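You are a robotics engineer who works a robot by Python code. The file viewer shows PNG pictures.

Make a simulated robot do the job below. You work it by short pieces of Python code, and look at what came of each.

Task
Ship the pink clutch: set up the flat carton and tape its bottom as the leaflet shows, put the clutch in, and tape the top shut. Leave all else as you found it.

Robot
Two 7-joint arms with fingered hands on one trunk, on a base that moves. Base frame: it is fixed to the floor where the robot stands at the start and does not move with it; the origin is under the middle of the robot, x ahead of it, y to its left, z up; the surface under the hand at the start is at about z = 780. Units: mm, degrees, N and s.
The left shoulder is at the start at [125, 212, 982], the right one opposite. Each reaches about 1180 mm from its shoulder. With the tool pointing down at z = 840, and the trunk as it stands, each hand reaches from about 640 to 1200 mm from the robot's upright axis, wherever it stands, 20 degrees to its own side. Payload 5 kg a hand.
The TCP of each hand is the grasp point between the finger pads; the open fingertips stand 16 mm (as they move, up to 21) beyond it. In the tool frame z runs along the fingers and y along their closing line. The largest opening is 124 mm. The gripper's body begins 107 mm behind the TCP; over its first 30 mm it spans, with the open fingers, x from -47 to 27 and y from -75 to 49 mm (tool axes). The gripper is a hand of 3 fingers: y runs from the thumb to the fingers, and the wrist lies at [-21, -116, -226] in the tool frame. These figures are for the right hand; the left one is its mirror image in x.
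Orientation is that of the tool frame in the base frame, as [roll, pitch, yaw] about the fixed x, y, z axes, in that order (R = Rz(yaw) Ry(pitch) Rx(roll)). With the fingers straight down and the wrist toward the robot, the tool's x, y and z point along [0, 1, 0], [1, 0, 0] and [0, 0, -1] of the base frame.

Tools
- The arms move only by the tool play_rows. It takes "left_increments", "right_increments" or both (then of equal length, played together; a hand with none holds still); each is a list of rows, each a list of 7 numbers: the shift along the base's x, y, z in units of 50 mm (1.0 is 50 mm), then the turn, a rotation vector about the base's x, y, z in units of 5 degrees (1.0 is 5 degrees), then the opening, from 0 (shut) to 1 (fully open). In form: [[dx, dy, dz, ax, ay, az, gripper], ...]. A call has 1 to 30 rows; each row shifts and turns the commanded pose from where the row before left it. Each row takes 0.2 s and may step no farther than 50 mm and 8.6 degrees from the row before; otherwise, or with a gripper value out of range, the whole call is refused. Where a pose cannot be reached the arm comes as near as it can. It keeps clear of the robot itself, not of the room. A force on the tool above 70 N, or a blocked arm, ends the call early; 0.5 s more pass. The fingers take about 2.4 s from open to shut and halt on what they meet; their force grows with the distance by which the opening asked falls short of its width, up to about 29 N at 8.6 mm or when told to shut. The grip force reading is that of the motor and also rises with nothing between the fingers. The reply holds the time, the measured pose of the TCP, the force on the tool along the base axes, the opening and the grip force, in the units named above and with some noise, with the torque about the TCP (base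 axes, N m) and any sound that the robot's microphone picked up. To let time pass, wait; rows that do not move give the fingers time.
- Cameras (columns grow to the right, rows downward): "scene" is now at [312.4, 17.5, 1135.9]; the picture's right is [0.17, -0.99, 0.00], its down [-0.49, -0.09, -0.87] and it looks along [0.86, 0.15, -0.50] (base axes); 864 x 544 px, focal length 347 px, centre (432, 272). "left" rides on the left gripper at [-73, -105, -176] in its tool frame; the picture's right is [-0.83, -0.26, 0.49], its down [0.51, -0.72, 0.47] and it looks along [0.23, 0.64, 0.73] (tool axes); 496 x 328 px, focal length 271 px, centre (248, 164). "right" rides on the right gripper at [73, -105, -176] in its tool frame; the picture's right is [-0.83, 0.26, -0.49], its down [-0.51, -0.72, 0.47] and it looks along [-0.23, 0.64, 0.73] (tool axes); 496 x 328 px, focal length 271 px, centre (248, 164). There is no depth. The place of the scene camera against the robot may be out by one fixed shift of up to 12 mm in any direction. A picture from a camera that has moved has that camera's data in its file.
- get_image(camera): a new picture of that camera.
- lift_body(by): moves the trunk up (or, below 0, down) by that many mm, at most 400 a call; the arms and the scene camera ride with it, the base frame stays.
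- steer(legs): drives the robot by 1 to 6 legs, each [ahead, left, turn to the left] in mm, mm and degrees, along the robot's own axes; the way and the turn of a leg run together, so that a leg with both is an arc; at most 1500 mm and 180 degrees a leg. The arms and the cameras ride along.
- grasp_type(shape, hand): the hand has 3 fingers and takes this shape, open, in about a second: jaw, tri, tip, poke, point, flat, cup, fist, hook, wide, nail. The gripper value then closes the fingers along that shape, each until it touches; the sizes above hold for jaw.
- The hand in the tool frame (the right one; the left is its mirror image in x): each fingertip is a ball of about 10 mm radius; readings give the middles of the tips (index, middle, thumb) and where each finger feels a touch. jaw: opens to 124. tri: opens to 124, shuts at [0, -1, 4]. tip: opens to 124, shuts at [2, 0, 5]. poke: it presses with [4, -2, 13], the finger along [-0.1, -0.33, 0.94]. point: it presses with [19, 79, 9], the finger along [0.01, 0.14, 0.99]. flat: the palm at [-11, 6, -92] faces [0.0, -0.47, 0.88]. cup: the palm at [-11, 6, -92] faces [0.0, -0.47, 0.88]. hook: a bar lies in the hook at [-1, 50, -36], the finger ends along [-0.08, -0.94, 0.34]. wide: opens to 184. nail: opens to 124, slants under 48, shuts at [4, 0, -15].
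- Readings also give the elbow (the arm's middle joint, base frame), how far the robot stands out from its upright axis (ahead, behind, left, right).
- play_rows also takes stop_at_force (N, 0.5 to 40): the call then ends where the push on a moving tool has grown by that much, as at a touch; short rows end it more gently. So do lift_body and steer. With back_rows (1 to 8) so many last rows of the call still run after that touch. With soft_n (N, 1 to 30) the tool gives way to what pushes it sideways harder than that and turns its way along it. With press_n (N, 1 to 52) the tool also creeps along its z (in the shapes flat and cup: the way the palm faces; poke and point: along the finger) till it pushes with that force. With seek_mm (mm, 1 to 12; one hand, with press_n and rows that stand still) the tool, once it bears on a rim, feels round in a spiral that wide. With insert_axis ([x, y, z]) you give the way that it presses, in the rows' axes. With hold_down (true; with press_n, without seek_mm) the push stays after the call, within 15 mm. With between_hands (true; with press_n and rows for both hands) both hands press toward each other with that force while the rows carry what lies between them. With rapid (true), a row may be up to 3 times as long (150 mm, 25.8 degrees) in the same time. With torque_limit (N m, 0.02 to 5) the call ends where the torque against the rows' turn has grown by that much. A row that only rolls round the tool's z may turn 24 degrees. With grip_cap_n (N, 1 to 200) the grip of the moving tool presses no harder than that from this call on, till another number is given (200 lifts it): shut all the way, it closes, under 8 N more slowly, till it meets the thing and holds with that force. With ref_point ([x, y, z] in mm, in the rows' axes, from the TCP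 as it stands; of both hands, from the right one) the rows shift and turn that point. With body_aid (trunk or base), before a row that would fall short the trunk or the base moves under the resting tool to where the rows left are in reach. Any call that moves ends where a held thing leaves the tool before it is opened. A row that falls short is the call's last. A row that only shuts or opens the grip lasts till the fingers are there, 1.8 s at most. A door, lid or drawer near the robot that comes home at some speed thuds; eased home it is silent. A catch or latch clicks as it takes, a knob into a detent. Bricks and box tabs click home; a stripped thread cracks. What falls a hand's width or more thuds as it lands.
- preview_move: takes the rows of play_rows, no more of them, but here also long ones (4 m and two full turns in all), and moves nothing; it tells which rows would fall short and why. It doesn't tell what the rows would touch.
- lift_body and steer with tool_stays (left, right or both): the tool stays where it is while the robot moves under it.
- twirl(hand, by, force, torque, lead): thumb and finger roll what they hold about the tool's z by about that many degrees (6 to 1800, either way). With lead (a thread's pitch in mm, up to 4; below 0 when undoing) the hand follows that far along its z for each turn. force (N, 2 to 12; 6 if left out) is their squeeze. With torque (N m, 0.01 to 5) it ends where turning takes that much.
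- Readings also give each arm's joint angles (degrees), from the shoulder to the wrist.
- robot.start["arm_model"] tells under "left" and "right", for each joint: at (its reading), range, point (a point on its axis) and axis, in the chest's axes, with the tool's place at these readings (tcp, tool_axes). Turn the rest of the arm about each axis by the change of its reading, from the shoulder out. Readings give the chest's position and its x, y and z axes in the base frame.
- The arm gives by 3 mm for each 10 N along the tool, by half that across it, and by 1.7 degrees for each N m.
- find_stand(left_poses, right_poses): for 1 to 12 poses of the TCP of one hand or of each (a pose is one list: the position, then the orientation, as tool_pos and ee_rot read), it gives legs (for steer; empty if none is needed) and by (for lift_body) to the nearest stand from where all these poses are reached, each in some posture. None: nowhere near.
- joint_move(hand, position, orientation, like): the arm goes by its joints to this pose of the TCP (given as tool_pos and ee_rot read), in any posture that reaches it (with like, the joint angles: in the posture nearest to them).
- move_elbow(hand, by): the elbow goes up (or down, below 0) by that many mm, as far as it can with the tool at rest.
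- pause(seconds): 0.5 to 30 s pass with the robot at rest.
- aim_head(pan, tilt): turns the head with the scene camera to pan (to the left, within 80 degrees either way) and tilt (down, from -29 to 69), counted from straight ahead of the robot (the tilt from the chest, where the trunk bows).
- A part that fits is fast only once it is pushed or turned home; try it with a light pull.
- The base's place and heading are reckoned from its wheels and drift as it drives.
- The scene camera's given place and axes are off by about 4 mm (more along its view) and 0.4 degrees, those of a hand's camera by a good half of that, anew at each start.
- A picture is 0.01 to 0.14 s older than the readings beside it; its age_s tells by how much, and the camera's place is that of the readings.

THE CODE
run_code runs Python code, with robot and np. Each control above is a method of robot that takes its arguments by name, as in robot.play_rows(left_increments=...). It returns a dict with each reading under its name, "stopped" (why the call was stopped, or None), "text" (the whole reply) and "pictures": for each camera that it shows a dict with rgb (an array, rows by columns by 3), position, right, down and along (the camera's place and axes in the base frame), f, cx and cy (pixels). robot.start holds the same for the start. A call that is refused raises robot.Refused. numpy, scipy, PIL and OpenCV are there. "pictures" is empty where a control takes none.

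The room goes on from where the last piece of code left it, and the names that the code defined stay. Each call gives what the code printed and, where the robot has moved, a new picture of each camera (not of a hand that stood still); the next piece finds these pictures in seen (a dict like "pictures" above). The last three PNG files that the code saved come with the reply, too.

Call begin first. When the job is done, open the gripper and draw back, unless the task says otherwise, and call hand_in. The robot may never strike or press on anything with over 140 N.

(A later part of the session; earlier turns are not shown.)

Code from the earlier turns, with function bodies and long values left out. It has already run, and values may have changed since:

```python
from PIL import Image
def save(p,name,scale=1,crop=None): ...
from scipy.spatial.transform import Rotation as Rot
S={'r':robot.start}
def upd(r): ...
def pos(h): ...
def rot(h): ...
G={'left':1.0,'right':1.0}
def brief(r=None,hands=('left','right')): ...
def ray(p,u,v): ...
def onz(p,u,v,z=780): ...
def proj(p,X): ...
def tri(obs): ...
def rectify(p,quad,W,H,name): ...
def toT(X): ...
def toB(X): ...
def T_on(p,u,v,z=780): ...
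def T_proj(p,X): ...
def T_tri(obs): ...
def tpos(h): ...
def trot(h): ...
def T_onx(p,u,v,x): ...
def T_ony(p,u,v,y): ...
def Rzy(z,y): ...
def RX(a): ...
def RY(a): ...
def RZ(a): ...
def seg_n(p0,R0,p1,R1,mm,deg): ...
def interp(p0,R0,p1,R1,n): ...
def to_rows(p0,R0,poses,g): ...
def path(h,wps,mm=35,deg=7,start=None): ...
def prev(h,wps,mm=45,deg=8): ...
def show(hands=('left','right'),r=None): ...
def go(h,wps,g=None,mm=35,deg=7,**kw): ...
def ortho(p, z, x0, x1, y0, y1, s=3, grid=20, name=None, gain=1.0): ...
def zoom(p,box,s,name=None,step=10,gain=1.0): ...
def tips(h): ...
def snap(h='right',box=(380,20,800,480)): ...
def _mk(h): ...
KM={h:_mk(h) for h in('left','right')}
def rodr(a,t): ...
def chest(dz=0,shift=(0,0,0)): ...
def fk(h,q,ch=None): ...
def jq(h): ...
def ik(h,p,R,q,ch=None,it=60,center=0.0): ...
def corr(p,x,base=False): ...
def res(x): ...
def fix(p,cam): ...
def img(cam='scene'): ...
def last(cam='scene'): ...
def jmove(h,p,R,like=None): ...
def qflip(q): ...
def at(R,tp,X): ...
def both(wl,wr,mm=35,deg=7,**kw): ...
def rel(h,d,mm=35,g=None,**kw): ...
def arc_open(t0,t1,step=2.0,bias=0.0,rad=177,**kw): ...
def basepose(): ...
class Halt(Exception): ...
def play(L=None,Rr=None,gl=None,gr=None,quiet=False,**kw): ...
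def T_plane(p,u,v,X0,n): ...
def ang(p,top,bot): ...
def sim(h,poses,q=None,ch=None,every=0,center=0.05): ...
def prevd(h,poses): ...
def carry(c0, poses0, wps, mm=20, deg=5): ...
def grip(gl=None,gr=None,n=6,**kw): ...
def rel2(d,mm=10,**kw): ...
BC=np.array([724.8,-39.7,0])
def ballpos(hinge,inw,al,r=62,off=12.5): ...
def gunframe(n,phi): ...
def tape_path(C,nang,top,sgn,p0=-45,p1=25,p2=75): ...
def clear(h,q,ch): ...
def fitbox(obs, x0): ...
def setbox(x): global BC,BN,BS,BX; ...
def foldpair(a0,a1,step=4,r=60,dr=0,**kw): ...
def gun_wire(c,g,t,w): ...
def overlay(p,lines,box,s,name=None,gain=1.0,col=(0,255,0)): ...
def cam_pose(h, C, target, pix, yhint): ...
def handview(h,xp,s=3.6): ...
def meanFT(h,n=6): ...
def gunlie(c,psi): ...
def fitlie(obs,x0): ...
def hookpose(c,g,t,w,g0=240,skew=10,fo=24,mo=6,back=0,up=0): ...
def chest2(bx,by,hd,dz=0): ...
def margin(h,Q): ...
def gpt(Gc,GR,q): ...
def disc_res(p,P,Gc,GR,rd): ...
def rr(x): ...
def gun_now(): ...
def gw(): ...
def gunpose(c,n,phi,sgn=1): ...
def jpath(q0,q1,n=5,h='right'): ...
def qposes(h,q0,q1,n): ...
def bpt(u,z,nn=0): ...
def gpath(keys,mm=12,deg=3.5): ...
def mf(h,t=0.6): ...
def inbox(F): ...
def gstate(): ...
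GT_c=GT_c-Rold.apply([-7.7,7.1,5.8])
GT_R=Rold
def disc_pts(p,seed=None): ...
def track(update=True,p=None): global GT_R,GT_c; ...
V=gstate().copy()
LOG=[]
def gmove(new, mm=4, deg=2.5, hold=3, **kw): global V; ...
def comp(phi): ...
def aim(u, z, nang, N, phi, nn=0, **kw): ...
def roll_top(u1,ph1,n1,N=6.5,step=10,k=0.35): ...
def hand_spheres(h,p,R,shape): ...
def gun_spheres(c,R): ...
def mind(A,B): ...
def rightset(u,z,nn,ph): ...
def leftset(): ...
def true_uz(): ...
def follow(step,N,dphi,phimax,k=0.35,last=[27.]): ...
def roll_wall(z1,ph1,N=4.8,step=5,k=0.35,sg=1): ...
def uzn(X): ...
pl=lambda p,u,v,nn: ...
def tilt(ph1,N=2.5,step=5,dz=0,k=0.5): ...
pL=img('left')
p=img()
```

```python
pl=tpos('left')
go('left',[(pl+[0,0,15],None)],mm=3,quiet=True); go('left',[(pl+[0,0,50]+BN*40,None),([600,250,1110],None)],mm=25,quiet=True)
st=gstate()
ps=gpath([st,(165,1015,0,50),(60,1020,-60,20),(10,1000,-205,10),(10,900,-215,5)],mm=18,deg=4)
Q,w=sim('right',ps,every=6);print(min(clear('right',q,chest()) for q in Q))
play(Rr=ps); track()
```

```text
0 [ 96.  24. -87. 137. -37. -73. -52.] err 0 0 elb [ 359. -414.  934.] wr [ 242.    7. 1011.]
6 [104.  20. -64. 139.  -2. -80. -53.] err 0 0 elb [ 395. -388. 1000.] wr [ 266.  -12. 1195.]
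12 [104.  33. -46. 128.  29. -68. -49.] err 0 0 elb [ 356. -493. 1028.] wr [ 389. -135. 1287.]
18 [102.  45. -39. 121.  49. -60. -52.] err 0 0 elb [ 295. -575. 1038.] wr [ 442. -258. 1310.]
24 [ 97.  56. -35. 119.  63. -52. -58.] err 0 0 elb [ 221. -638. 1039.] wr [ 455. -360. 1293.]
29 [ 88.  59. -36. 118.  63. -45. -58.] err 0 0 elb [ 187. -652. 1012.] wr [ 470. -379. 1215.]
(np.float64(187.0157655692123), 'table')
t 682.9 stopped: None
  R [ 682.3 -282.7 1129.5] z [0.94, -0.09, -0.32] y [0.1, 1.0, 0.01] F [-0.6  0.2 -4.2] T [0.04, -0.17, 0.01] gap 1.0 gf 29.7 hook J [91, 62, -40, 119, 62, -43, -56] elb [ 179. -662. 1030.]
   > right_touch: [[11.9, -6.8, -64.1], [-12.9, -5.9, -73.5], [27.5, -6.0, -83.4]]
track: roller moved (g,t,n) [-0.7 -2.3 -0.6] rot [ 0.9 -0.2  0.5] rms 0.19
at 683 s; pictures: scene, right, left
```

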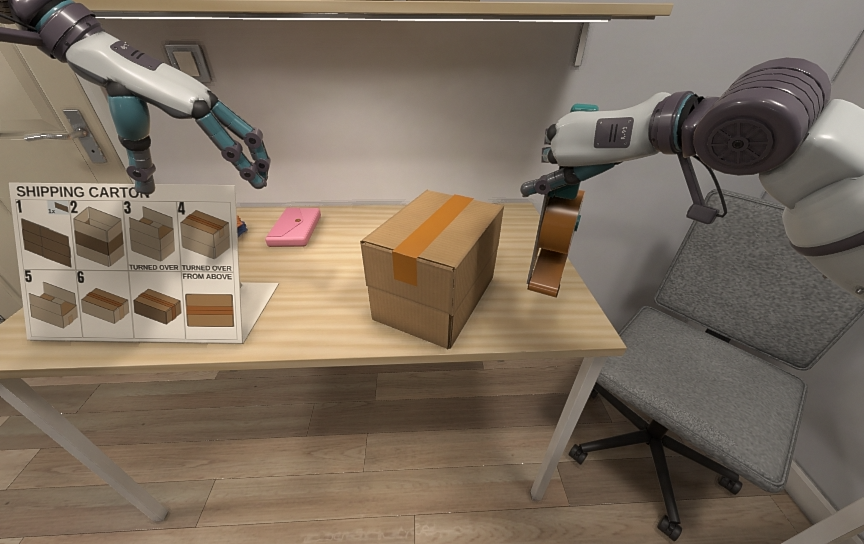

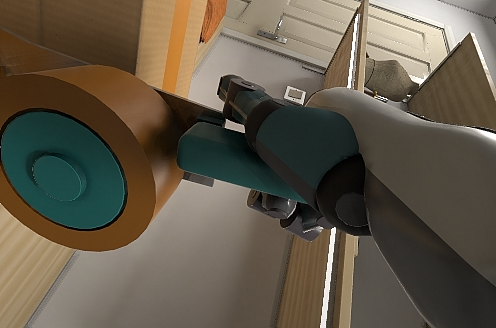

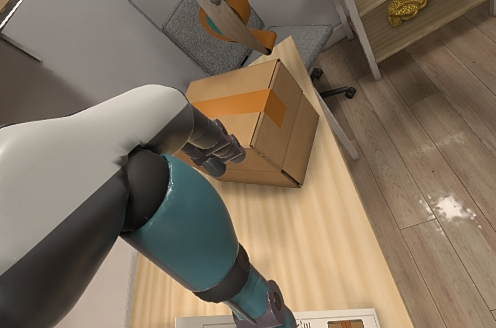

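```python
import inspect
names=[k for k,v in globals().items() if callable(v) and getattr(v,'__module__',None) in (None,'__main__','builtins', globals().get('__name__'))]
print(names)
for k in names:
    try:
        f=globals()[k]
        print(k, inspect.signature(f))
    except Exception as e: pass
print(tpos('right'),tpos('left'),jq('right'),jq('left'),G)
```

```text
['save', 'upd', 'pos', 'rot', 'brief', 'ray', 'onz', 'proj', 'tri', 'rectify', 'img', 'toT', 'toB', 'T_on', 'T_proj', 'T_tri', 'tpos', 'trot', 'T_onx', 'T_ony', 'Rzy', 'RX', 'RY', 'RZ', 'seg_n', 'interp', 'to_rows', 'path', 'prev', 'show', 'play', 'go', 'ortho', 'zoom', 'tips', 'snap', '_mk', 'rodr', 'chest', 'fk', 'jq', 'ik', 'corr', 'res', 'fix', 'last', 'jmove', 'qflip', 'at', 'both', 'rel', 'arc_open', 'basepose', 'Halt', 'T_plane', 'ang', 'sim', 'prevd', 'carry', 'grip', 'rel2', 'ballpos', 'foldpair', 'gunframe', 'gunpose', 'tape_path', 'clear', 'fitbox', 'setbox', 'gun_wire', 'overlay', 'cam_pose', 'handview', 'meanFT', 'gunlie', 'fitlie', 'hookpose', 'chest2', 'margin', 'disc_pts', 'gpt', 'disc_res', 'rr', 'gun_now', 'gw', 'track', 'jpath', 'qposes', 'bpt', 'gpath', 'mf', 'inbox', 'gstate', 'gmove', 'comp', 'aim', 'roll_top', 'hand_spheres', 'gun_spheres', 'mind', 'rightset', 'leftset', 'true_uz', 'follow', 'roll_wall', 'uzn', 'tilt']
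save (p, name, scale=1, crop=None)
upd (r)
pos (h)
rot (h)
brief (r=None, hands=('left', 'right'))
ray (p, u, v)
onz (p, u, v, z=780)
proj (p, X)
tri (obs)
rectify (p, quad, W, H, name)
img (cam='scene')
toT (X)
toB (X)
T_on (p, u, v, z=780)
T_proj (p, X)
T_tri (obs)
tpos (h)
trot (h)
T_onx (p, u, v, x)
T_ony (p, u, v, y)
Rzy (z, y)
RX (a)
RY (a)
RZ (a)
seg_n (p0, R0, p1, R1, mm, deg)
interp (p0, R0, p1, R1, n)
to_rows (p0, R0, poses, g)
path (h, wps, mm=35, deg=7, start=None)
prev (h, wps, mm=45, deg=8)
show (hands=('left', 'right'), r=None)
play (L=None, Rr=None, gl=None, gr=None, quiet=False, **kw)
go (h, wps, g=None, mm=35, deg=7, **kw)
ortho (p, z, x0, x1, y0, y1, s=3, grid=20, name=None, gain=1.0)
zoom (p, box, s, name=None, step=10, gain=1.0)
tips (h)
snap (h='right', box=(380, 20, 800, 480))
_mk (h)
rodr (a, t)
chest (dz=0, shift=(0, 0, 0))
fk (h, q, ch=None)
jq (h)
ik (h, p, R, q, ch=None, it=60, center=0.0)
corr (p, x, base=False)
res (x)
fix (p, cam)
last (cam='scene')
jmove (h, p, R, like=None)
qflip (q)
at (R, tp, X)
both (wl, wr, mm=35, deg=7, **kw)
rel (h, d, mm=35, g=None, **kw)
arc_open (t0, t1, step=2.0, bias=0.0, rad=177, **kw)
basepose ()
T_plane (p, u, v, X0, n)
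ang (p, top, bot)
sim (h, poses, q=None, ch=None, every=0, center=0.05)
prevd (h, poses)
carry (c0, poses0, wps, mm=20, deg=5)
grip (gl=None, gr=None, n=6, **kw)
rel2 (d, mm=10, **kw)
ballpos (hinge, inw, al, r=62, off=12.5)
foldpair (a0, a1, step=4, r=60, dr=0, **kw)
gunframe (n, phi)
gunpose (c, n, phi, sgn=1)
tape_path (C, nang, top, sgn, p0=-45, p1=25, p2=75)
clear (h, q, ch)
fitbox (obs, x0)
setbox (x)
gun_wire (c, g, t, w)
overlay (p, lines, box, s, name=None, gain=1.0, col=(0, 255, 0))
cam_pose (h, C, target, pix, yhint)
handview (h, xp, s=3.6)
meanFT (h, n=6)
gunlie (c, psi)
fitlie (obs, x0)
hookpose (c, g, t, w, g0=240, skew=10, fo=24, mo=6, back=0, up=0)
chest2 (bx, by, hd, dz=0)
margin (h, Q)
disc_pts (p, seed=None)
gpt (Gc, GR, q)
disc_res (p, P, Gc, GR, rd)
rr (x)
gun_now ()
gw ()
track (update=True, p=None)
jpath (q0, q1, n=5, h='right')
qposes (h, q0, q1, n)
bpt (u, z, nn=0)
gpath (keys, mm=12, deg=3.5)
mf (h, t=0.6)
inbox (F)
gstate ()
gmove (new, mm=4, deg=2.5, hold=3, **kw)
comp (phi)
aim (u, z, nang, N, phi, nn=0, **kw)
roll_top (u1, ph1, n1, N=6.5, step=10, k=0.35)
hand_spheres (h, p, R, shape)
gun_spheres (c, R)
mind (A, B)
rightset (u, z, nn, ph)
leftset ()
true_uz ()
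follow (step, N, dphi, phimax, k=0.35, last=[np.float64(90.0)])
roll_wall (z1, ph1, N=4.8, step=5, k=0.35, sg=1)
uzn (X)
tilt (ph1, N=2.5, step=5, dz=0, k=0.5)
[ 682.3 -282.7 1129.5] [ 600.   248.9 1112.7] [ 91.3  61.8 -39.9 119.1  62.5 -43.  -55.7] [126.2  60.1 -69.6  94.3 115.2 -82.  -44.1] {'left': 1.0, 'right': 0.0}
at 683 s; pictures: none, as the robot has not moved
```

```python
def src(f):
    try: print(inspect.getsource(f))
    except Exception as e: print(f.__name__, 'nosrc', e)
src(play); 
p=img('scene'); save(p,'s.png',1.6)
print(BC,BN,BS,GT_c,GT_R,V)
print(basepose())
print(gstate())
```

```text
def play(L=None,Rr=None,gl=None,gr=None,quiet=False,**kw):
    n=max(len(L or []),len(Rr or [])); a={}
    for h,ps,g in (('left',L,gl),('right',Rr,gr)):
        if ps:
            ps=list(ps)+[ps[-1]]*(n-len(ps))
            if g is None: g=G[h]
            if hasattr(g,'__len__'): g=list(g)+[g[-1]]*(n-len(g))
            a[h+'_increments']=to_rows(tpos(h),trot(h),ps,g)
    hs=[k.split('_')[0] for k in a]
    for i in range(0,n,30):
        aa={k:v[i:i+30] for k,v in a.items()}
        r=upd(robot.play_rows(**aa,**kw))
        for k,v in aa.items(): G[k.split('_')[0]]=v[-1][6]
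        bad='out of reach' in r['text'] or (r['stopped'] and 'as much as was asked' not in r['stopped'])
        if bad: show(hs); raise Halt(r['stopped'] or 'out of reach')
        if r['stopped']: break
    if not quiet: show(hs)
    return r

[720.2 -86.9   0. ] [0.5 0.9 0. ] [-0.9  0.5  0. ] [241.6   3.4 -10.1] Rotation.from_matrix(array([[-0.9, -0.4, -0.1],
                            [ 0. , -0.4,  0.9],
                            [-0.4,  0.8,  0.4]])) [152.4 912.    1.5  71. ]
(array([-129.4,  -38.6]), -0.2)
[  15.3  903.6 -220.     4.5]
at 683 s; pictures: s.png
```

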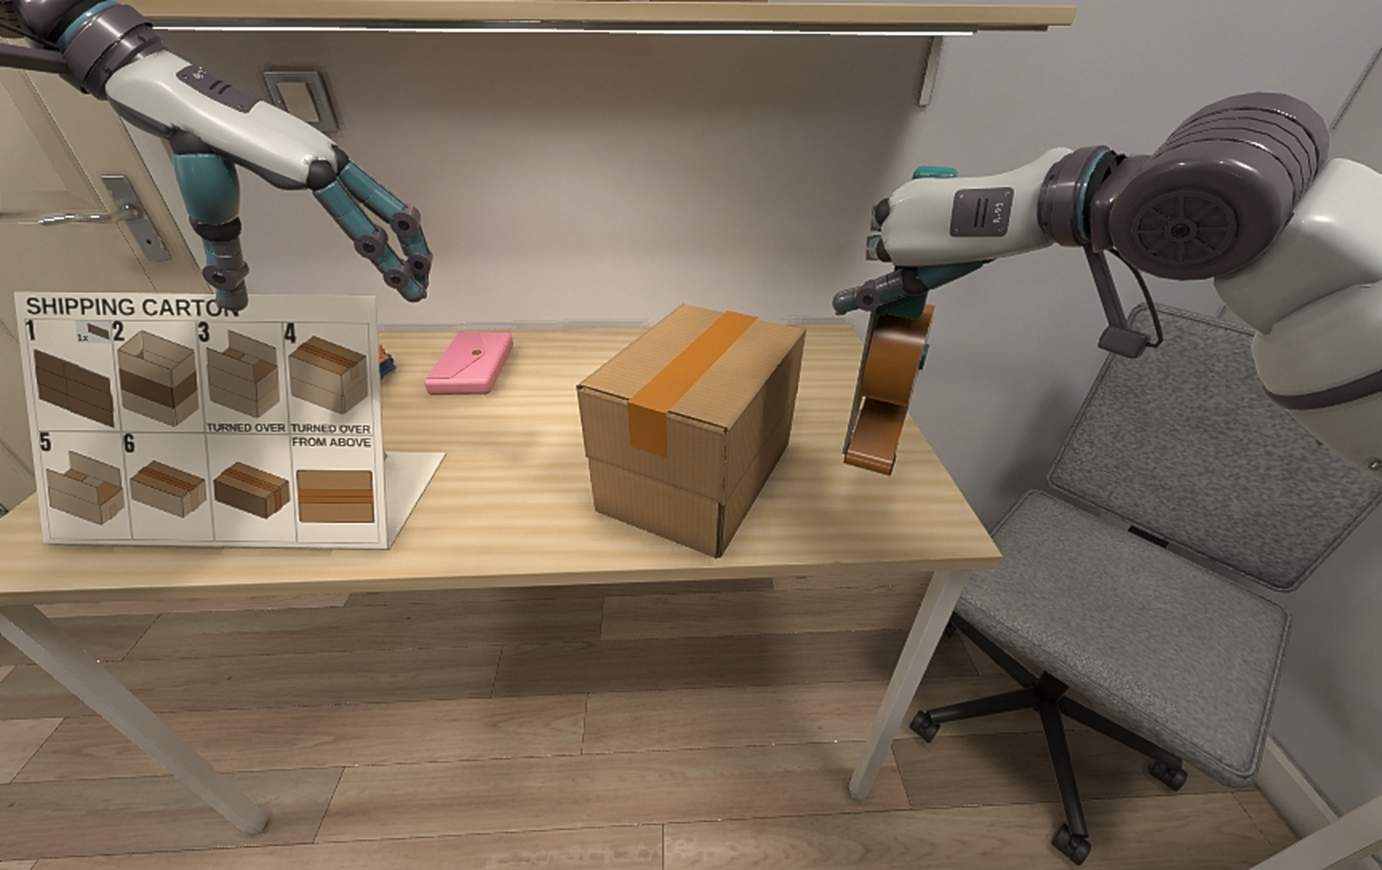

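```python
zoom(p,(0,180,250,350),5.5,'z.png')
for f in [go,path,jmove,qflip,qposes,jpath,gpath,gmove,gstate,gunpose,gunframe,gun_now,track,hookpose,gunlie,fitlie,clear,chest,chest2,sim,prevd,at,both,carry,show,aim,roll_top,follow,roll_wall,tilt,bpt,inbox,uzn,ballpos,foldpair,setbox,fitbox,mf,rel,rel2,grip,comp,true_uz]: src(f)
```

```text
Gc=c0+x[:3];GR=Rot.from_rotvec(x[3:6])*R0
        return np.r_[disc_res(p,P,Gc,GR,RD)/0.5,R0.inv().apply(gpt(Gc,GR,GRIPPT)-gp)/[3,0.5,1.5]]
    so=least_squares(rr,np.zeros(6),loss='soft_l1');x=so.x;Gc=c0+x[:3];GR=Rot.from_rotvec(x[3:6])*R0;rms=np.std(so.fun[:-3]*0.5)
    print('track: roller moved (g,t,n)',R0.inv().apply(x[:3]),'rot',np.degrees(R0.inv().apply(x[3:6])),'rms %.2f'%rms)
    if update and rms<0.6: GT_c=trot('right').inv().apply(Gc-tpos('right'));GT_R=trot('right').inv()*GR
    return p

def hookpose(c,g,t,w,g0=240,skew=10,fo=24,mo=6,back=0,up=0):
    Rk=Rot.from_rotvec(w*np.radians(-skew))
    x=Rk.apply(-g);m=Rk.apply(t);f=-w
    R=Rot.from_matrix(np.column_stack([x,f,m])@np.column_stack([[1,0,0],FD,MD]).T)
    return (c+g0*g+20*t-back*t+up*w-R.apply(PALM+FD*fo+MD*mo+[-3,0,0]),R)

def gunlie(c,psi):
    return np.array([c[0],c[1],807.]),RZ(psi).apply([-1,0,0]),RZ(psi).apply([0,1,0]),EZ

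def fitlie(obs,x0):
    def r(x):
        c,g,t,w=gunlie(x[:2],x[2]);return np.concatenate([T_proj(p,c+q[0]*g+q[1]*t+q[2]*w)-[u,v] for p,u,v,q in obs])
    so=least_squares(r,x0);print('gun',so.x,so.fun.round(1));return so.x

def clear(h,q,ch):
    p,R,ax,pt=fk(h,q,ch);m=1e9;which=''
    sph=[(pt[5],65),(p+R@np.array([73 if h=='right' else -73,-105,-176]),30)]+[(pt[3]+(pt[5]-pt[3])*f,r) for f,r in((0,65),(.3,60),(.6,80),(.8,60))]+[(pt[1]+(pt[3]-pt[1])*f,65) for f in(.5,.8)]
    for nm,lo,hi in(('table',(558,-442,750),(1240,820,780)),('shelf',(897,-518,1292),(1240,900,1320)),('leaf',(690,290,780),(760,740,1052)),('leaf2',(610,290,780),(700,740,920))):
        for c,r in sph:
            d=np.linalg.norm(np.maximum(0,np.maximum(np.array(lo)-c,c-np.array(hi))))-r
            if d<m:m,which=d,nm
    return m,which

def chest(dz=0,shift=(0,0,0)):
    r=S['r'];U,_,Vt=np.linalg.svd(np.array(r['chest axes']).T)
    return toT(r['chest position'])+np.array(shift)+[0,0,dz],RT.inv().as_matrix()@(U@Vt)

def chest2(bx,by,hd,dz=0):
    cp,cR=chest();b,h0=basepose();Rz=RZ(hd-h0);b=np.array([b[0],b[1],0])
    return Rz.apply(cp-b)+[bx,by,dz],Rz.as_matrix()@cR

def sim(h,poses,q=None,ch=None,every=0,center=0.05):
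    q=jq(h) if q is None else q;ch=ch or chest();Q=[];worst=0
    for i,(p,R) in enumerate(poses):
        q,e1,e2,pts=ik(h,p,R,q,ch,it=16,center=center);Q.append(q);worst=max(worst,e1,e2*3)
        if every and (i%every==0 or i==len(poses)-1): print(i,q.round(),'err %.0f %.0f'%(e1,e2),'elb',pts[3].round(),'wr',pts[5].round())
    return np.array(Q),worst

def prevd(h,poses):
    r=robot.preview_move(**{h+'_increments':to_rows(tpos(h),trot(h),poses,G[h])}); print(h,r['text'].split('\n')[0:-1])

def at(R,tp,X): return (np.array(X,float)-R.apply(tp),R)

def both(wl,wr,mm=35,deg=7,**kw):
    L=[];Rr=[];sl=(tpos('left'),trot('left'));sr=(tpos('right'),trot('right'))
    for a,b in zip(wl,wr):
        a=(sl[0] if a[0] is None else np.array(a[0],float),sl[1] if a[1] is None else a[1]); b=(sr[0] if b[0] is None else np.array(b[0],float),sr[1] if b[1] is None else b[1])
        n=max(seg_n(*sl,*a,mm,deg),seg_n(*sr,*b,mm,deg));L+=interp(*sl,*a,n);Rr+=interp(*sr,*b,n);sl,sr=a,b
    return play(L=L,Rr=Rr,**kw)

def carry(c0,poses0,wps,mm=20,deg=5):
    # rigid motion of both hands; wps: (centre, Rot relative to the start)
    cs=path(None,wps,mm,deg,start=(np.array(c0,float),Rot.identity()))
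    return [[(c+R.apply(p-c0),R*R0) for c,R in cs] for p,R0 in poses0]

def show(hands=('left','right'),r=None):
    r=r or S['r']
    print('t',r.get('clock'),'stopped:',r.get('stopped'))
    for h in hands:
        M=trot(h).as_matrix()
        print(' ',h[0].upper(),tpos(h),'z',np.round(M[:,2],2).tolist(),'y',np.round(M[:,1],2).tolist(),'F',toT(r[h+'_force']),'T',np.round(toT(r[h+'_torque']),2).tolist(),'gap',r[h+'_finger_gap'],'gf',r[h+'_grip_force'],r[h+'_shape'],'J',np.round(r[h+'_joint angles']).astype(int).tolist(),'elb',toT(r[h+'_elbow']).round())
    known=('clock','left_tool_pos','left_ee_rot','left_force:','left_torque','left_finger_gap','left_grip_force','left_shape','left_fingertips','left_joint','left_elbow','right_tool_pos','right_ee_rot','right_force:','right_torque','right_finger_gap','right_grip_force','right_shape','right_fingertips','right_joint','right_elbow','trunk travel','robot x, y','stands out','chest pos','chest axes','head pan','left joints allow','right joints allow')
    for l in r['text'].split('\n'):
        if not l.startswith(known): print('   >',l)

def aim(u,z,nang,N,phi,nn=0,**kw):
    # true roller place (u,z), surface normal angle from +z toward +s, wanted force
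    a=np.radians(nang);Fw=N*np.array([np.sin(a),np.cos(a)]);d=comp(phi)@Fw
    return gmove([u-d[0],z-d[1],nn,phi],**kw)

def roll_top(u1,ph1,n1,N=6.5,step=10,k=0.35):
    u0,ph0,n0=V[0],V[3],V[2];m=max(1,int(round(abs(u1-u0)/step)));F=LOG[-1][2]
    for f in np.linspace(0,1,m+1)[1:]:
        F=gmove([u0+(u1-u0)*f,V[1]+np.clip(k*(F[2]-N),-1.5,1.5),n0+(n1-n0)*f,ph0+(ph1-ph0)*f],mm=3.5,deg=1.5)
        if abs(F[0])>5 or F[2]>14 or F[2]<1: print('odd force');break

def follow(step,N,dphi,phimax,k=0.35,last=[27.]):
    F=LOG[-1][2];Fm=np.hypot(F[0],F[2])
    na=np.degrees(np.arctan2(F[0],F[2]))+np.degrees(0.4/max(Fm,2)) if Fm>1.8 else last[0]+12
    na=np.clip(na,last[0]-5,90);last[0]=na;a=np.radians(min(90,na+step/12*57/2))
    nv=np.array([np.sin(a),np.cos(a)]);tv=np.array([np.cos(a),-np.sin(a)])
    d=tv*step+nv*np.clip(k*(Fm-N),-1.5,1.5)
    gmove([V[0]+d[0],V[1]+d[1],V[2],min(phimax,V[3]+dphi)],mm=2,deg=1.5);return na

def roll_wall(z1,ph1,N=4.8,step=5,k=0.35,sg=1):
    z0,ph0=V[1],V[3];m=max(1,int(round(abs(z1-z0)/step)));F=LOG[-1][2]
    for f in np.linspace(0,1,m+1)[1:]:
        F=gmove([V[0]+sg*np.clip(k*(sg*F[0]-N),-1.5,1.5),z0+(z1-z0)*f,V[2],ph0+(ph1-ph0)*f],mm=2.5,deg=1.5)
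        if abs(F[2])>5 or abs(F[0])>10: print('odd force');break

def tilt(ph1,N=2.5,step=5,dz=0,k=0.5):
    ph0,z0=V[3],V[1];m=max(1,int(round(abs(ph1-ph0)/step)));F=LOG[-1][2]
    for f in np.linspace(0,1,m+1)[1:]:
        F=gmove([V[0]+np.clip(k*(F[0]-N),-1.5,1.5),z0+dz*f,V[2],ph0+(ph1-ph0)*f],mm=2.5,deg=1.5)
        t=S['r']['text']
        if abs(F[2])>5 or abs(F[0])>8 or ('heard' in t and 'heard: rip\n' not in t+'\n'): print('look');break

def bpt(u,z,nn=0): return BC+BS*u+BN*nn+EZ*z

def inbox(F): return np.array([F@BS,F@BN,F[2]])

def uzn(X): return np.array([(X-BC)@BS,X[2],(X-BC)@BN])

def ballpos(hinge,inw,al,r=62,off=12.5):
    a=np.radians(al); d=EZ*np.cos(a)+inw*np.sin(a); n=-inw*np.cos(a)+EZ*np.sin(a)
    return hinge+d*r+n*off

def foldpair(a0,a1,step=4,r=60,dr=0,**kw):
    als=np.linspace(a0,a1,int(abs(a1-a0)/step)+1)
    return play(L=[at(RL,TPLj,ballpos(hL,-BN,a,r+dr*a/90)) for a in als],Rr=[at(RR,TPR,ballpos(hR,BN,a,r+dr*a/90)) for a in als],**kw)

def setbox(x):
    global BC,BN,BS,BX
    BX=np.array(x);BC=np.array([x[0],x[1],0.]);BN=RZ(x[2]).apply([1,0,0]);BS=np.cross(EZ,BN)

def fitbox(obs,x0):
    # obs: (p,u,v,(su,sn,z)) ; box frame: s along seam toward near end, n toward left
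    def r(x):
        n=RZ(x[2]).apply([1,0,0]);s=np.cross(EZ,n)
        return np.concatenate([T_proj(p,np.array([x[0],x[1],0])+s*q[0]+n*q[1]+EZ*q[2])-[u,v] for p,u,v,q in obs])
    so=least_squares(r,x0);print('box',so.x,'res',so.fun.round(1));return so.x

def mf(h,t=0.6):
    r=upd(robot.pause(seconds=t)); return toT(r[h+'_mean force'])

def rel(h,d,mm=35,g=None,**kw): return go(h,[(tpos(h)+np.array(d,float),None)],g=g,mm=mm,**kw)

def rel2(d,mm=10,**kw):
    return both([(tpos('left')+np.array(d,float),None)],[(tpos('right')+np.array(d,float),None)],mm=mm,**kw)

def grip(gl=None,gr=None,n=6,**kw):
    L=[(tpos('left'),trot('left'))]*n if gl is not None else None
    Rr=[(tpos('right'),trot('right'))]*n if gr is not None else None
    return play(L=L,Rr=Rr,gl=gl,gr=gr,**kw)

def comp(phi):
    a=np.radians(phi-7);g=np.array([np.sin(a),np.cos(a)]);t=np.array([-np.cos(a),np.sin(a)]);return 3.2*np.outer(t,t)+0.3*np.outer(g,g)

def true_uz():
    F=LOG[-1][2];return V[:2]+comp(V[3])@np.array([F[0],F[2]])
at 683 s; pictures: z.png
```

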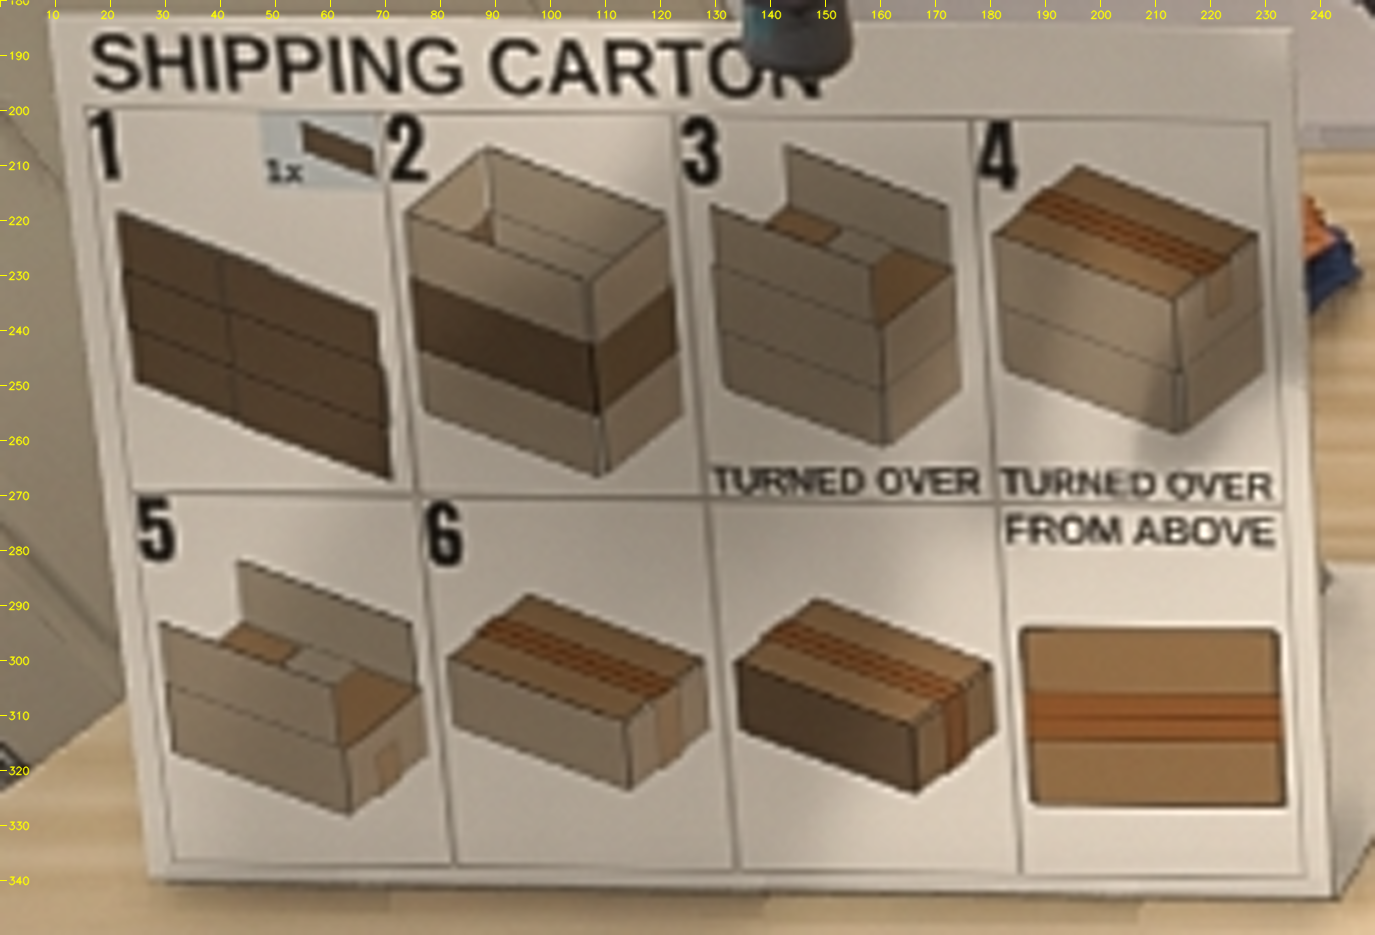

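```python
q2=np.array([66,74,-28,128,68,-8,-72.]);q1=np.array([66,74,-28,128,-112,8,108.]);q0=np.array([76,61,-40,127,-102,82,-3.])
jpath(jq('right'),q2,5)
jpath(q1,q0,5)
ps=qposes('right',jq('right'),q2,16)
prevd('right',ps)
print(tpos('right'),fk('right',jq('right'))[0])
```

```text
0.0 tcp [ 682. -282. 1129.] roller [ 596. -269.  903.] hub [ 641. -293. 1017.] wr [ 464. -378. 1220.] elb [ 180. -662. 1033.]
0.25 tcp [ 666. -283. 1121.] roller [ 599. -268.  889.] hub [ 636. -293. 1006.] wr [ 448. -394. 1191.] elb [ 149. -675. 1024.]
0.5 tcp [ 648. -284. 1117.] roller [ 600. -266.  881.] hub [ 628. -293. 1000.] wr [ 431. -407. 1166.] elb [ 118. -687. 1022.]
0.75 tcp [ 627. -284. 1118.] roller [ 600. -262.  879.] hub [ 618. -291.  999.] wr [ 412. -417. 1143.] elb [  89. -697. 1025.]
1.0 tcp [ 604. -283. 1122.] roller [ 598. -256.  881.] hub [ 606. -287. 1002.] wr [ 392. -425. 1125.] elb [  63. -706. 1033.]
0.0 tcp [ 604. -283. 1122.] roller [ 598. -256.  881.] hub [ 606. -287. 1002.] wr [ 392. -425. 1124.] elb [  63. -706. 1033.]
0.25 tcp [ 613. -277. 1057.] roller [ 622. -369.  833.] hub [ 623. -337.  954.] wr [ 401. -406. 1115.] elb [  82. -696. 1015.]
0.5 tcp [ 602. -260.  997.] roller [ 648. -442.  844.] hub [ 632. -358.  935.] wr [ 409. -384. 1107.] elb [ 103. -685.  999.]
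0.75 tcp [ 571. -239.  940.] roller [ 688. -441.  878.] hub [ 637. -338.  926.] wr [ 417. -360. 1101.] elb [ 125. -672.  985.]
1.0 tcp [ 520. -223.  890.] roller [ 718. -362.  891.] hub [ 623. -282.  904.] wr [ 424. -335. 1097.] elb [ 147. -658.  973.]
right ['every row is in reach']
[ 682.3 -282.7 1129.5] [ 681.5 -282.2 1128.6]
at 683 s; pictures: scene
```

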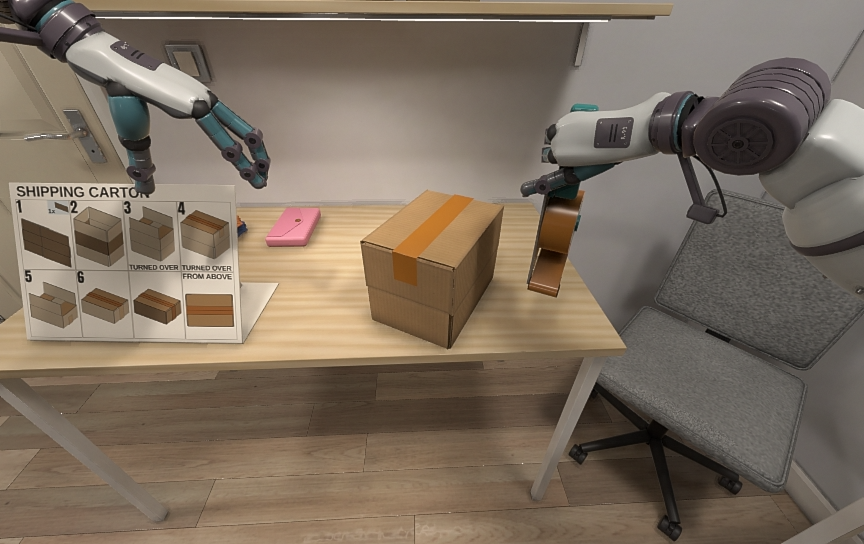

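```python
ps=[(p_+np.array([0,0,10.])*(i+1)/16,R_) for i,(p_,R_) in enumerate(ps)]
play(Rr=ps)
```

```text
t 686.5 stopped: None
  R [ 606.3 -282.1 1131.5] z [0.99, 0.11, 0.03] y [-0.11, 0.99, 0.1] F [-0.2  0.4 -4.5] T [0.01, -0.03, 0.01] gap 1.0 gf 29.1 hook J [73, 76, -35, 128, 63, -6, -65] elb [  66. -709. 1054.]
   > right_touch: [[12.2, -8.0, -65.3], [-13.4, -6.5, -74.5], [27.8, -6.2, -83.1]]
at 687 s; pictures: scene, right
```

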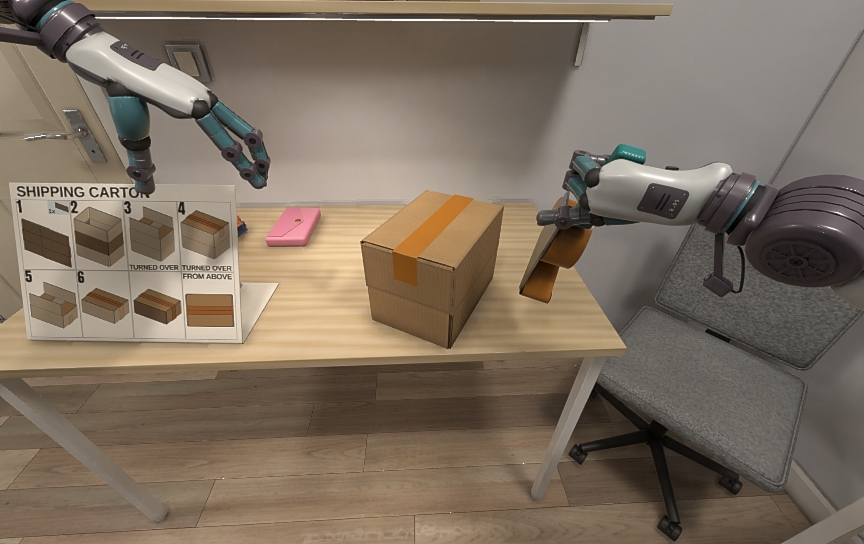

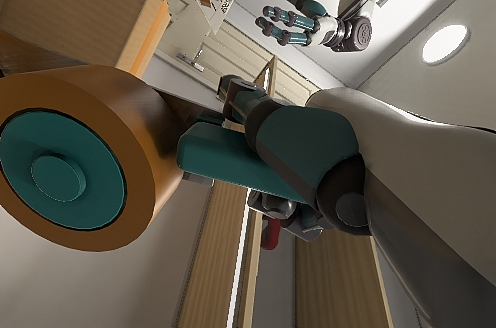

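```python
qf=qflip(jq('right'));print(qf)
jpath(jq('right'),qf,5)
jmove('right',tpos('right'),trot('right'),like=qf)
pT,RTt=gunpose(bpt(0,0),BN,0)
cL,gL,tL,wL=gunlie((696,-402),-22)
Rlie=Rot.from_matrix(np.column_stack([gL,tL,-wL]))*GT_R.inv();plie=cL-Rlie.apply(GT_c)
print('lie',plie,Rlie.as_matrix().round(2).T)
hp=hookpose(cL,gL,tL,wL,g0=246,back=-2);print('hook',hp[0],hp[1].as_matrix().round(2).T)
qq,e1,e2,pts=ik('right',plie+[0,-20,170],Rlie,[76,61,-40,127,-102,82,-3],center=0.05);print(qq,e1,e2)
jpath(jq('right'),qq,7)
```

```text
[  72.7   75.9  -34.9  127.8 -117.4    6.1  115.1]
0.0 tcp [ 605. -282. 1131.] roller [ 600. -254.  891.] hub [ 608. -285. 1011.] wr [ 394. -424. 1132.] elb [  65. -710. 1053.]
0.25 tcp [ 606. -284. 1150.] roller [ 614. -243.  912.] hub [ 615. -281. 1031.] wr [ 394. -424. 1132.] elb [  65. -710. 1053.]
0.5 tcp [ 599. -274. 1156.] roller [ 610. -231.  918.] hub [ 610. -269. 1037.] wr [ 394. -424. 1132.] elb [  65. -710. 1053.]
0.75 tcp [ 596. -269. 1144.] roller [ 599. -235.  904.] hub [ 604. -269. 1024.] wr [ 394. -424. 1132.] elb [  65. -710. 1053.]
1.0 tcp [ 605. -282. 1131.] roller [ 600. -254.  890.] hub [ 608. -285. 1011.] wr [ 394. -424. 1132.] elb [  65. -710. 1053.]
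t 692.6 stopped: None
  R [ 606.  -281.7 1131.8] z [0.99, 0.11, 0.03] y [-0.12, 0.99, 0.1] F [ 0.6 -0.5 -3.9] T [0.03, -0.03, -0.05] gap 1.0 gf 29.2 hook J [75, 76, -37, 128, 62, -6, -63] elb [  68. -710. 1058.]
   > right_touch: [[11.4, -8.9, -66.0], [-13.2, -7.0, -74.0], [28.4, -6.0, -83.3]]
lie [ 529.6 -228.9  778.5] [[ 0.7 -0.7  0.1]
 [-0.2 -0.4 -0.9]
 [ 0.7  0.6 -0.4]]
hook [ 520.  -224.9  793. ] [[ 0.8 -0.5  0. ]
 [-0.2 -0.4 -0.9]
 [ 0.5  0.8 -0.5]]
[  81.1   65.9  -41.3  132.6 -108.1   79.1    9.8] 1.6612474804594658e-05 5.301751177603341e-06
0.0 tcp [ 606. -283. 1132.] roller [ 600. -256.  892.] hub [ 609. -286. 1013.] wr [ 395. -425. 1135.] elb [  66. -712. 1059.]
0.17 tcp [ 574. -240. 1196.] roller [ 651. -219.  968.] hub [ 619. -246. 1086.] wr [ 395. -410. 1135.] elb [  77. -707. 1050.]
0.33 tcp [ 510. -182. 1209.] roller [ 647. -172. 1010.] hub [ 587. -190. 1118.] wr [ 394. -395. 1135.] elb [  89. -702. 1042.]
0.5 tcp [ 452. -134. 1159.] roller [ 627. -147.  993.] hub [ 548. -149. 1089.] wr [ 393. -380. 1135.] elb [ 100. -697. 1034.]
0.67 tcp [ 433. -124. 1068.] roller [ 632. -180.  943.] hub [ 539. -154. 1022.] wr [ 391. -366. 1137.] elb [ 112. -691. 1026.]
0.83 tcp [ 465. -165.  982.] roller [ 668. -281.  922.] hub [ 571. -218.  968.] wr [ 389. -351. 1138.] elb [ 124. -685. 1019.]
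1.0 tcp [ 530. -249.  948.] roller [ 696. -422.  977.] hub [ 617. -325.  977.] wr [ 387. -336. 1140.] elb [ 136. -678. 1013.]
at 693 s; pictures: scene
```

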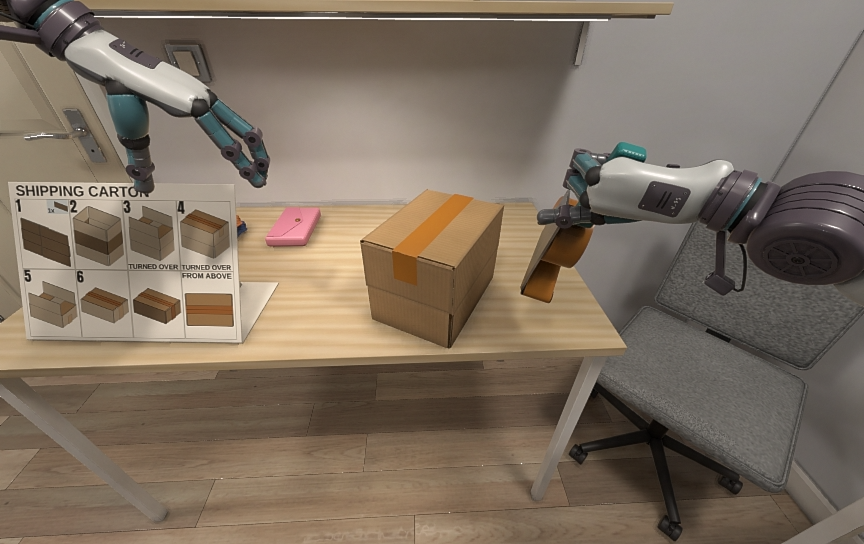

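```python
print(S['r']['text']);print(KM['right']['lo'],KM['right']['hi']);print(KM['left']['lo'],KM['left']['hi'])
```

```text
clock: 692.6
left_tool_pos: [646.4, 62.6, 1112.8]
left_ee_rot: [179.9, -5.7, -7.4]
left_force: [-1.5, -0.1, -0.3]
left_torque: [0.0, 0.0, -0.01]
left_finger_gap: 123.8
left_grip_force: 0.0
left_shape: jaw
left_fingertips: [[-8.3, 72.0, 4.2], [16.1, 71.1, 5.1], [0.0, -72.0, 1.8]]
left_joint angles: [127.1, 60.2, -70.5, 94.2, 115.6, -81.7, -44.2]
left_elbow: [382.7, 476.8, 1169.1]
right_tool_pos: [497.1, -446.6, 1131.8]
right_ee_rot: [72.7, 84.0, 62.3]
right_force: [0.4, -0.6, -3.9]
right_torque: [0.02, -0.04, -0.05]
right_finger_gap: 1.0
right_grip_force: 29.2
right_shape: hook
right_fingertips: [[9.8, -10.5, -59.5], [-14.8, -7.8, -68.7], [64.1, 60.5, -51.9]]
right_touch: [[11.4, -8.9, -66.0], [-13.2, -7.0, -74.0], [28.4, -6.0, -83.3]]
right_joint angles: [74.8, 76.5, -36.8, 127.8, 61.6, -6.0, -63.3]
right_elbow: [-142.8, -698.5, 1058.4]
trunk travel left (down, up): [-332.0, 232.0]
robot x, y, heading: [-135.1, 0.9, -17.2]
stands out: [776.0, 288.0, 697.0, 762.0]
chest position: [-67.5, -20.7, 1150.7]
chest axes: [[0.7969, -0.245, -0.5521], [0.294, 0.9558, 0.0002], [0.5277, -0.1625, 0.8338]]
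head pan, tilt: [-3.0, 36.0]
[ -66.  -23. -147.    2. -164. -115. -172.] [170. 147. 147. 144. 164. 115. 172.]
[ -66.  -23. -147.    2. -164. -115. -172.] [170. 147. 147. 144. 164. 115. 172.]
at 693 s; pictures: none, as the robot has not moved
```

```python
qc=jq('right');qf=qflip(qc)
qt=np.array([81.1,65.9,-41.3,132.6,-108.1,79.1,9.8])
qf2=qf*0.86+qt*0.14;print(qf2)
qf2[1]+=3;qf2[0]+=3
jpath(qc,qf2,7)
jpath(qf2,qt,7)
```

```text
[  75.7   75.   -37.4  128.5 -117.    16.2  101.7]
0.0 tcp [ 606. -283. 1132.] roller [ 600. -256.  892.] hub [ 609. -286. 1013.] wr [ 395. -425. 1135.] elb [  66. -712. 1059.]
0.17 tcp [ 604. -282. 1158.] roller [ 619. -251.  919.] hub [ 617. -284. 1040.] wr [ 394. -425. 1140.] elb [  66. -712. 1062.]
0.33 tcp [ 594. -273. 1173.] roller [ 623. -245.  935.] hub [ 615. -276. 1056.] wr [ 393. -426. 1145.] elb [  65. -713. 1064.]
0.5 tcp [ 585. -262. 1172.] roller [ 618. -248.  933.] hub [ 608. -271. 1055.] wr [ 392. -426. 1150.] elb [  65. -713. 1067.]
0.67 tcp [ 583. -261. 1158.] roller [ 612. -270.  918.] hub [ 605. -281. 1042.] wr [ 391. -427. 1154.] elb [  64. -714. 1069.]
0.83 tcp [ 593. -276. 1142.] roller [ 614. -309.  904.] hub [ 610. -308. 1028.] wr [ 389. -427. 1159.] elb [  63. -714. 1072.]
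1.0 tcp [ 611. -307. 1140.] roller [ 626. -354.  904.] hub [ 622. -347. 1028.] wr [ 388. -428. 1164.] elb [  63. -715. 1075.]
0.0 tcp [ 611. -307. 1140.] roller [ 626. -354.  904.] hub [ 622. -347. 1028.] wr [ 388. -428. 1164.] elb [  63. -715. 1075.]
0.17 tcp [ 612. -301. 1107.] roller [ 632. -412.  893.] hub [ 626. -370. 1010.] wr [ 389. -413. 1159.] elb [  75. -710. 1064.]
0.33 tcp [ 607. -293. 1074.] roller [ 638. -458.  900.] hub [ 627. -385. 1001.] wr [ 390. -398. 1154.] elb [  87. -705. 1053.]
0.5 tcp [ 597. -282. 1042.] roller [ 648. -484.  920.] hub [ 627. -388.  997.] wr [ 390. -382. 1150.] elb [  99. -699. 1042.]
0.67 tcp [ 581. -270. 1010.] roller [ 663. -488.  945.] hub [ 627. -379.  994.] wr [ 389. -367. 1146.] elb [ 111. -693. 1032.]
0.83 tcp [ 558. -258.  978.] roller [ 680. -466.  967.] hub [ 625. -357.  989.] wr [ 388. -352. 1143.] elb [ 123. -686. 1023.]
1.0 tcp [ 530. -249.  949.] roller [ 696. -422.  977.] hub [ 617. -326.  977.] wr [ 386. -336. 1140.] elb [ 136. -679. 1013.]
at 693 s; pictures: none, as the robot has not moved
```

```python
p_,R_,_,_=fk('right',qf2)
r=jmove('right',p_,Rot.from_matrix(R_),like=qf2)
```

```text
t 702.1 stopped: None
  R [ 610.2 -307.6 1140.4] z [0.99, 0.06, 0.09] y [-0.04, 0.98, -0.21] F [ 0.4 -0.3 -3.3] T [0.16, -0.02, 0.01] gap 1.0 gf 28.7 hook J [170, 80, -133, 129, 14, -6, -20] elb [  54. -716. 1178.]
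   > right_touch: [[11.8, -7.4, -64.5], [-13.6, -5.8, -74.1], [27.9, -6.1, -82.9]]
at 702 s; pictures: scene, right
```

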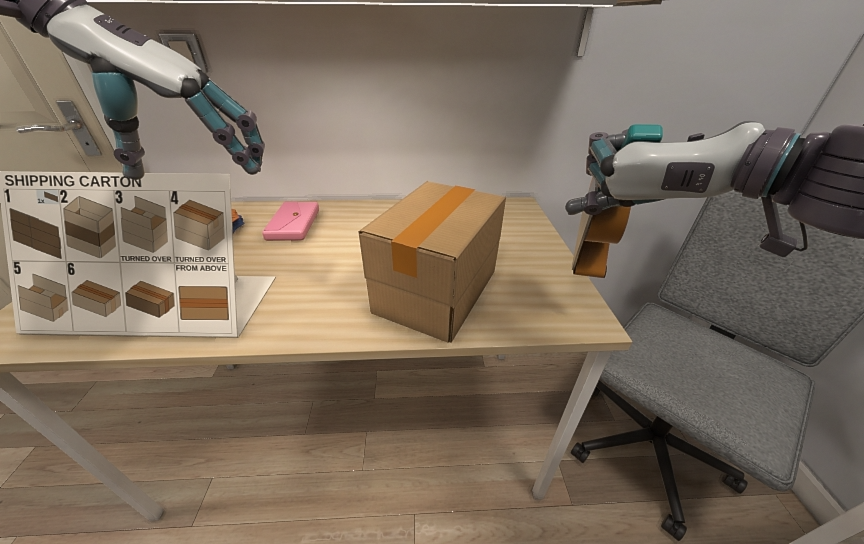

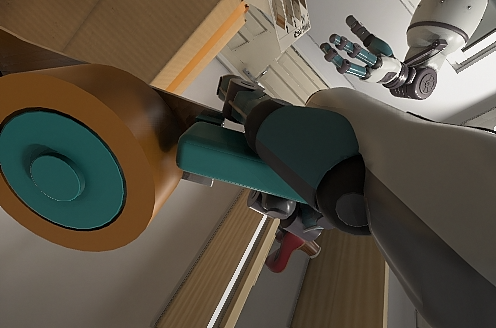

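```python
qc=jq('right');print(qc,S['r']['chest position'],S['r']['trunk travel left (down, up)'] if 'trunk travel left (down, up)' in S['r'] else '')
qa=qc.copy();qa[5]=24
qb=np.array([120,78,-83,130,-50,32,35.])
qd=np.array([90,72,-50,132,-95,55,45.])
qt,e1,e2,pts=ik('right',plie+[0,-20,170],Rlie,[76,61,-40,127,-102,82,-3],center=0.05);print(qt)
for a,b in((qc,qa),(qa,qb),(qb,qd),(qd,qt)): jpath(a,b,4);print()
```

```text
[ 170.2   80.1 -132.7  128.6   14.    -5.8  -19.7] [-63.1, -21.3, 1131.0] [-331.0, 233.0]
[  84.    66.1  -40.5  133.1 -105.9   80.8   10.3]
0.0 tcp [ 611. -305. 1141.] roller [ 625. -352.  904.] hub [ 622. -345. 1029.] wr [ 389. -428. 1166.] elb [  54. -717. 1180.]
0.33 tcp [ 587. -268. 1146.] roller [ 611. -308.  909.] hub [ 605. -304. 1033.] wr [ 389. -428. 1166.] elb [  54. -717. 1180.]
0.67 tcp [ 556. -237. 1151.] roller [ 589. -266.  913.] hub [ 582. -266. 1038.] wr [ 389. -428. 1166.] elb [  54. -717. 1180.]
1.0 tcp [ 521. -211. 1157.] roller [ 561. -229.  919.] hub [ 552. -233. 1043.] wr [ 389. -428. 1166.] elb [  54. -717. 1180.]

0.0 tcp [ 521. -211. 1157.] roller [ 561. -229.  919.] hub [ 552. -233. 1043.] wr [ 389. -428. 1166.] elb [  54. -717. 1180.]
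0.33 tcp [ 505. -184. 1115.] roller [ 537. -229.  879.] hub [ 534. -217. 1004.] wr [ 394. -409. 1156.] elb [  74. -715. 1164.]
0.67 tcp [ 499. -175. 1070.] roller [ 523. -249.  842.] hub [ 525. -221.  963.] wr [ 396. -395. 1145.] elb [  88. -713. 1141.]
1.0 tcp [ 507. -183. 1030.] roller [ 520. -285.  811.] hub [ 527. -243.  928.] wr [ 396. -386. 1134.] elb [  96. -711. 1113.]

0.0 tcp [ 507. -183. 1030.] roller [ 520. -285.  811.] hub [ 527. -243.  928.] wr [ 396. -386. 1134.] elb [  96. -711. 1113.]
0.33 tcp [ 506. -183. 1004.] roller [ 549. -322.  811.] hub [ 540. -259.  918.] wr [ 396. -372. 1133.] elb [ 108. -707. 1093.]
0.67 tcp [ 518. -198.  982.] roller [ 582. -369.  824.] hub [ 561. -288.  917.] wr [ 393. -362. 1131.] elb [ 116. -702. 1068.]
1.0 tcp [ 540. -229.  970.] roller [ 608. -428.  850.] hub [ 584. -331.  925.] wr [ 390. -359. 1128.] elb [ 118. -697. 1040.]

0.0 tcp [ 540. -229.  970.] roller [ 608. -428.  850.] hub [ 584. -331.  925.] wr [ 390. -359. 1128.] elb [ 118. -697. 1040.]
0.33 tcp [ 538. -232.  962.] roller [ 645. -438.  894.] hub [ 599. -333.  944.] wr [ 389. -350. 1132.] elb [ 127. -691. 1027.]
0.67 tcp [ 534. -239.  955.] roller [ 674. -435.  938.] hub [ 610. -331.  962.] wr [ 388. -342. 1136.] elb [ 135. -685. 1014.]
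1.0 tcp [ 530. -249.  948.] roller [ 696. -422.  977.] hub [ 617. -325.  977.] wr [ 387. -336. 1140.] elb [ 143. -679. 1000.]
at 702 s; pictures: none, as the robot has not moved
```

```python
qa[5]=28
ps=qposes('right',qc,qa,12)
off=tpos('right')-fk('right',qc)[0]
play(Rr=[(p_+off,R_) for p_,R_ in ps])
```

```text
t 705.0 stopped: None
  R [ 504.5 -204.2 1158.4] z [0.8, 0.59, 0.15] y [-0.57, 0.81, -0.16] F [ 0.2  0.2 -4.1] T [0.12, 0.06, 0.02] gap 1.0 gf 28.6 hook J [166, 81, -128, 129, 12, 27, -18] elb [  50. -721. 1171.]
   > right_touch: [[12.0, -8.1, -65.6], [-12.6, -5.8, -73.6], [28.0, -6.1, -82.7]]
at 705 s; pictures: scene, right
```

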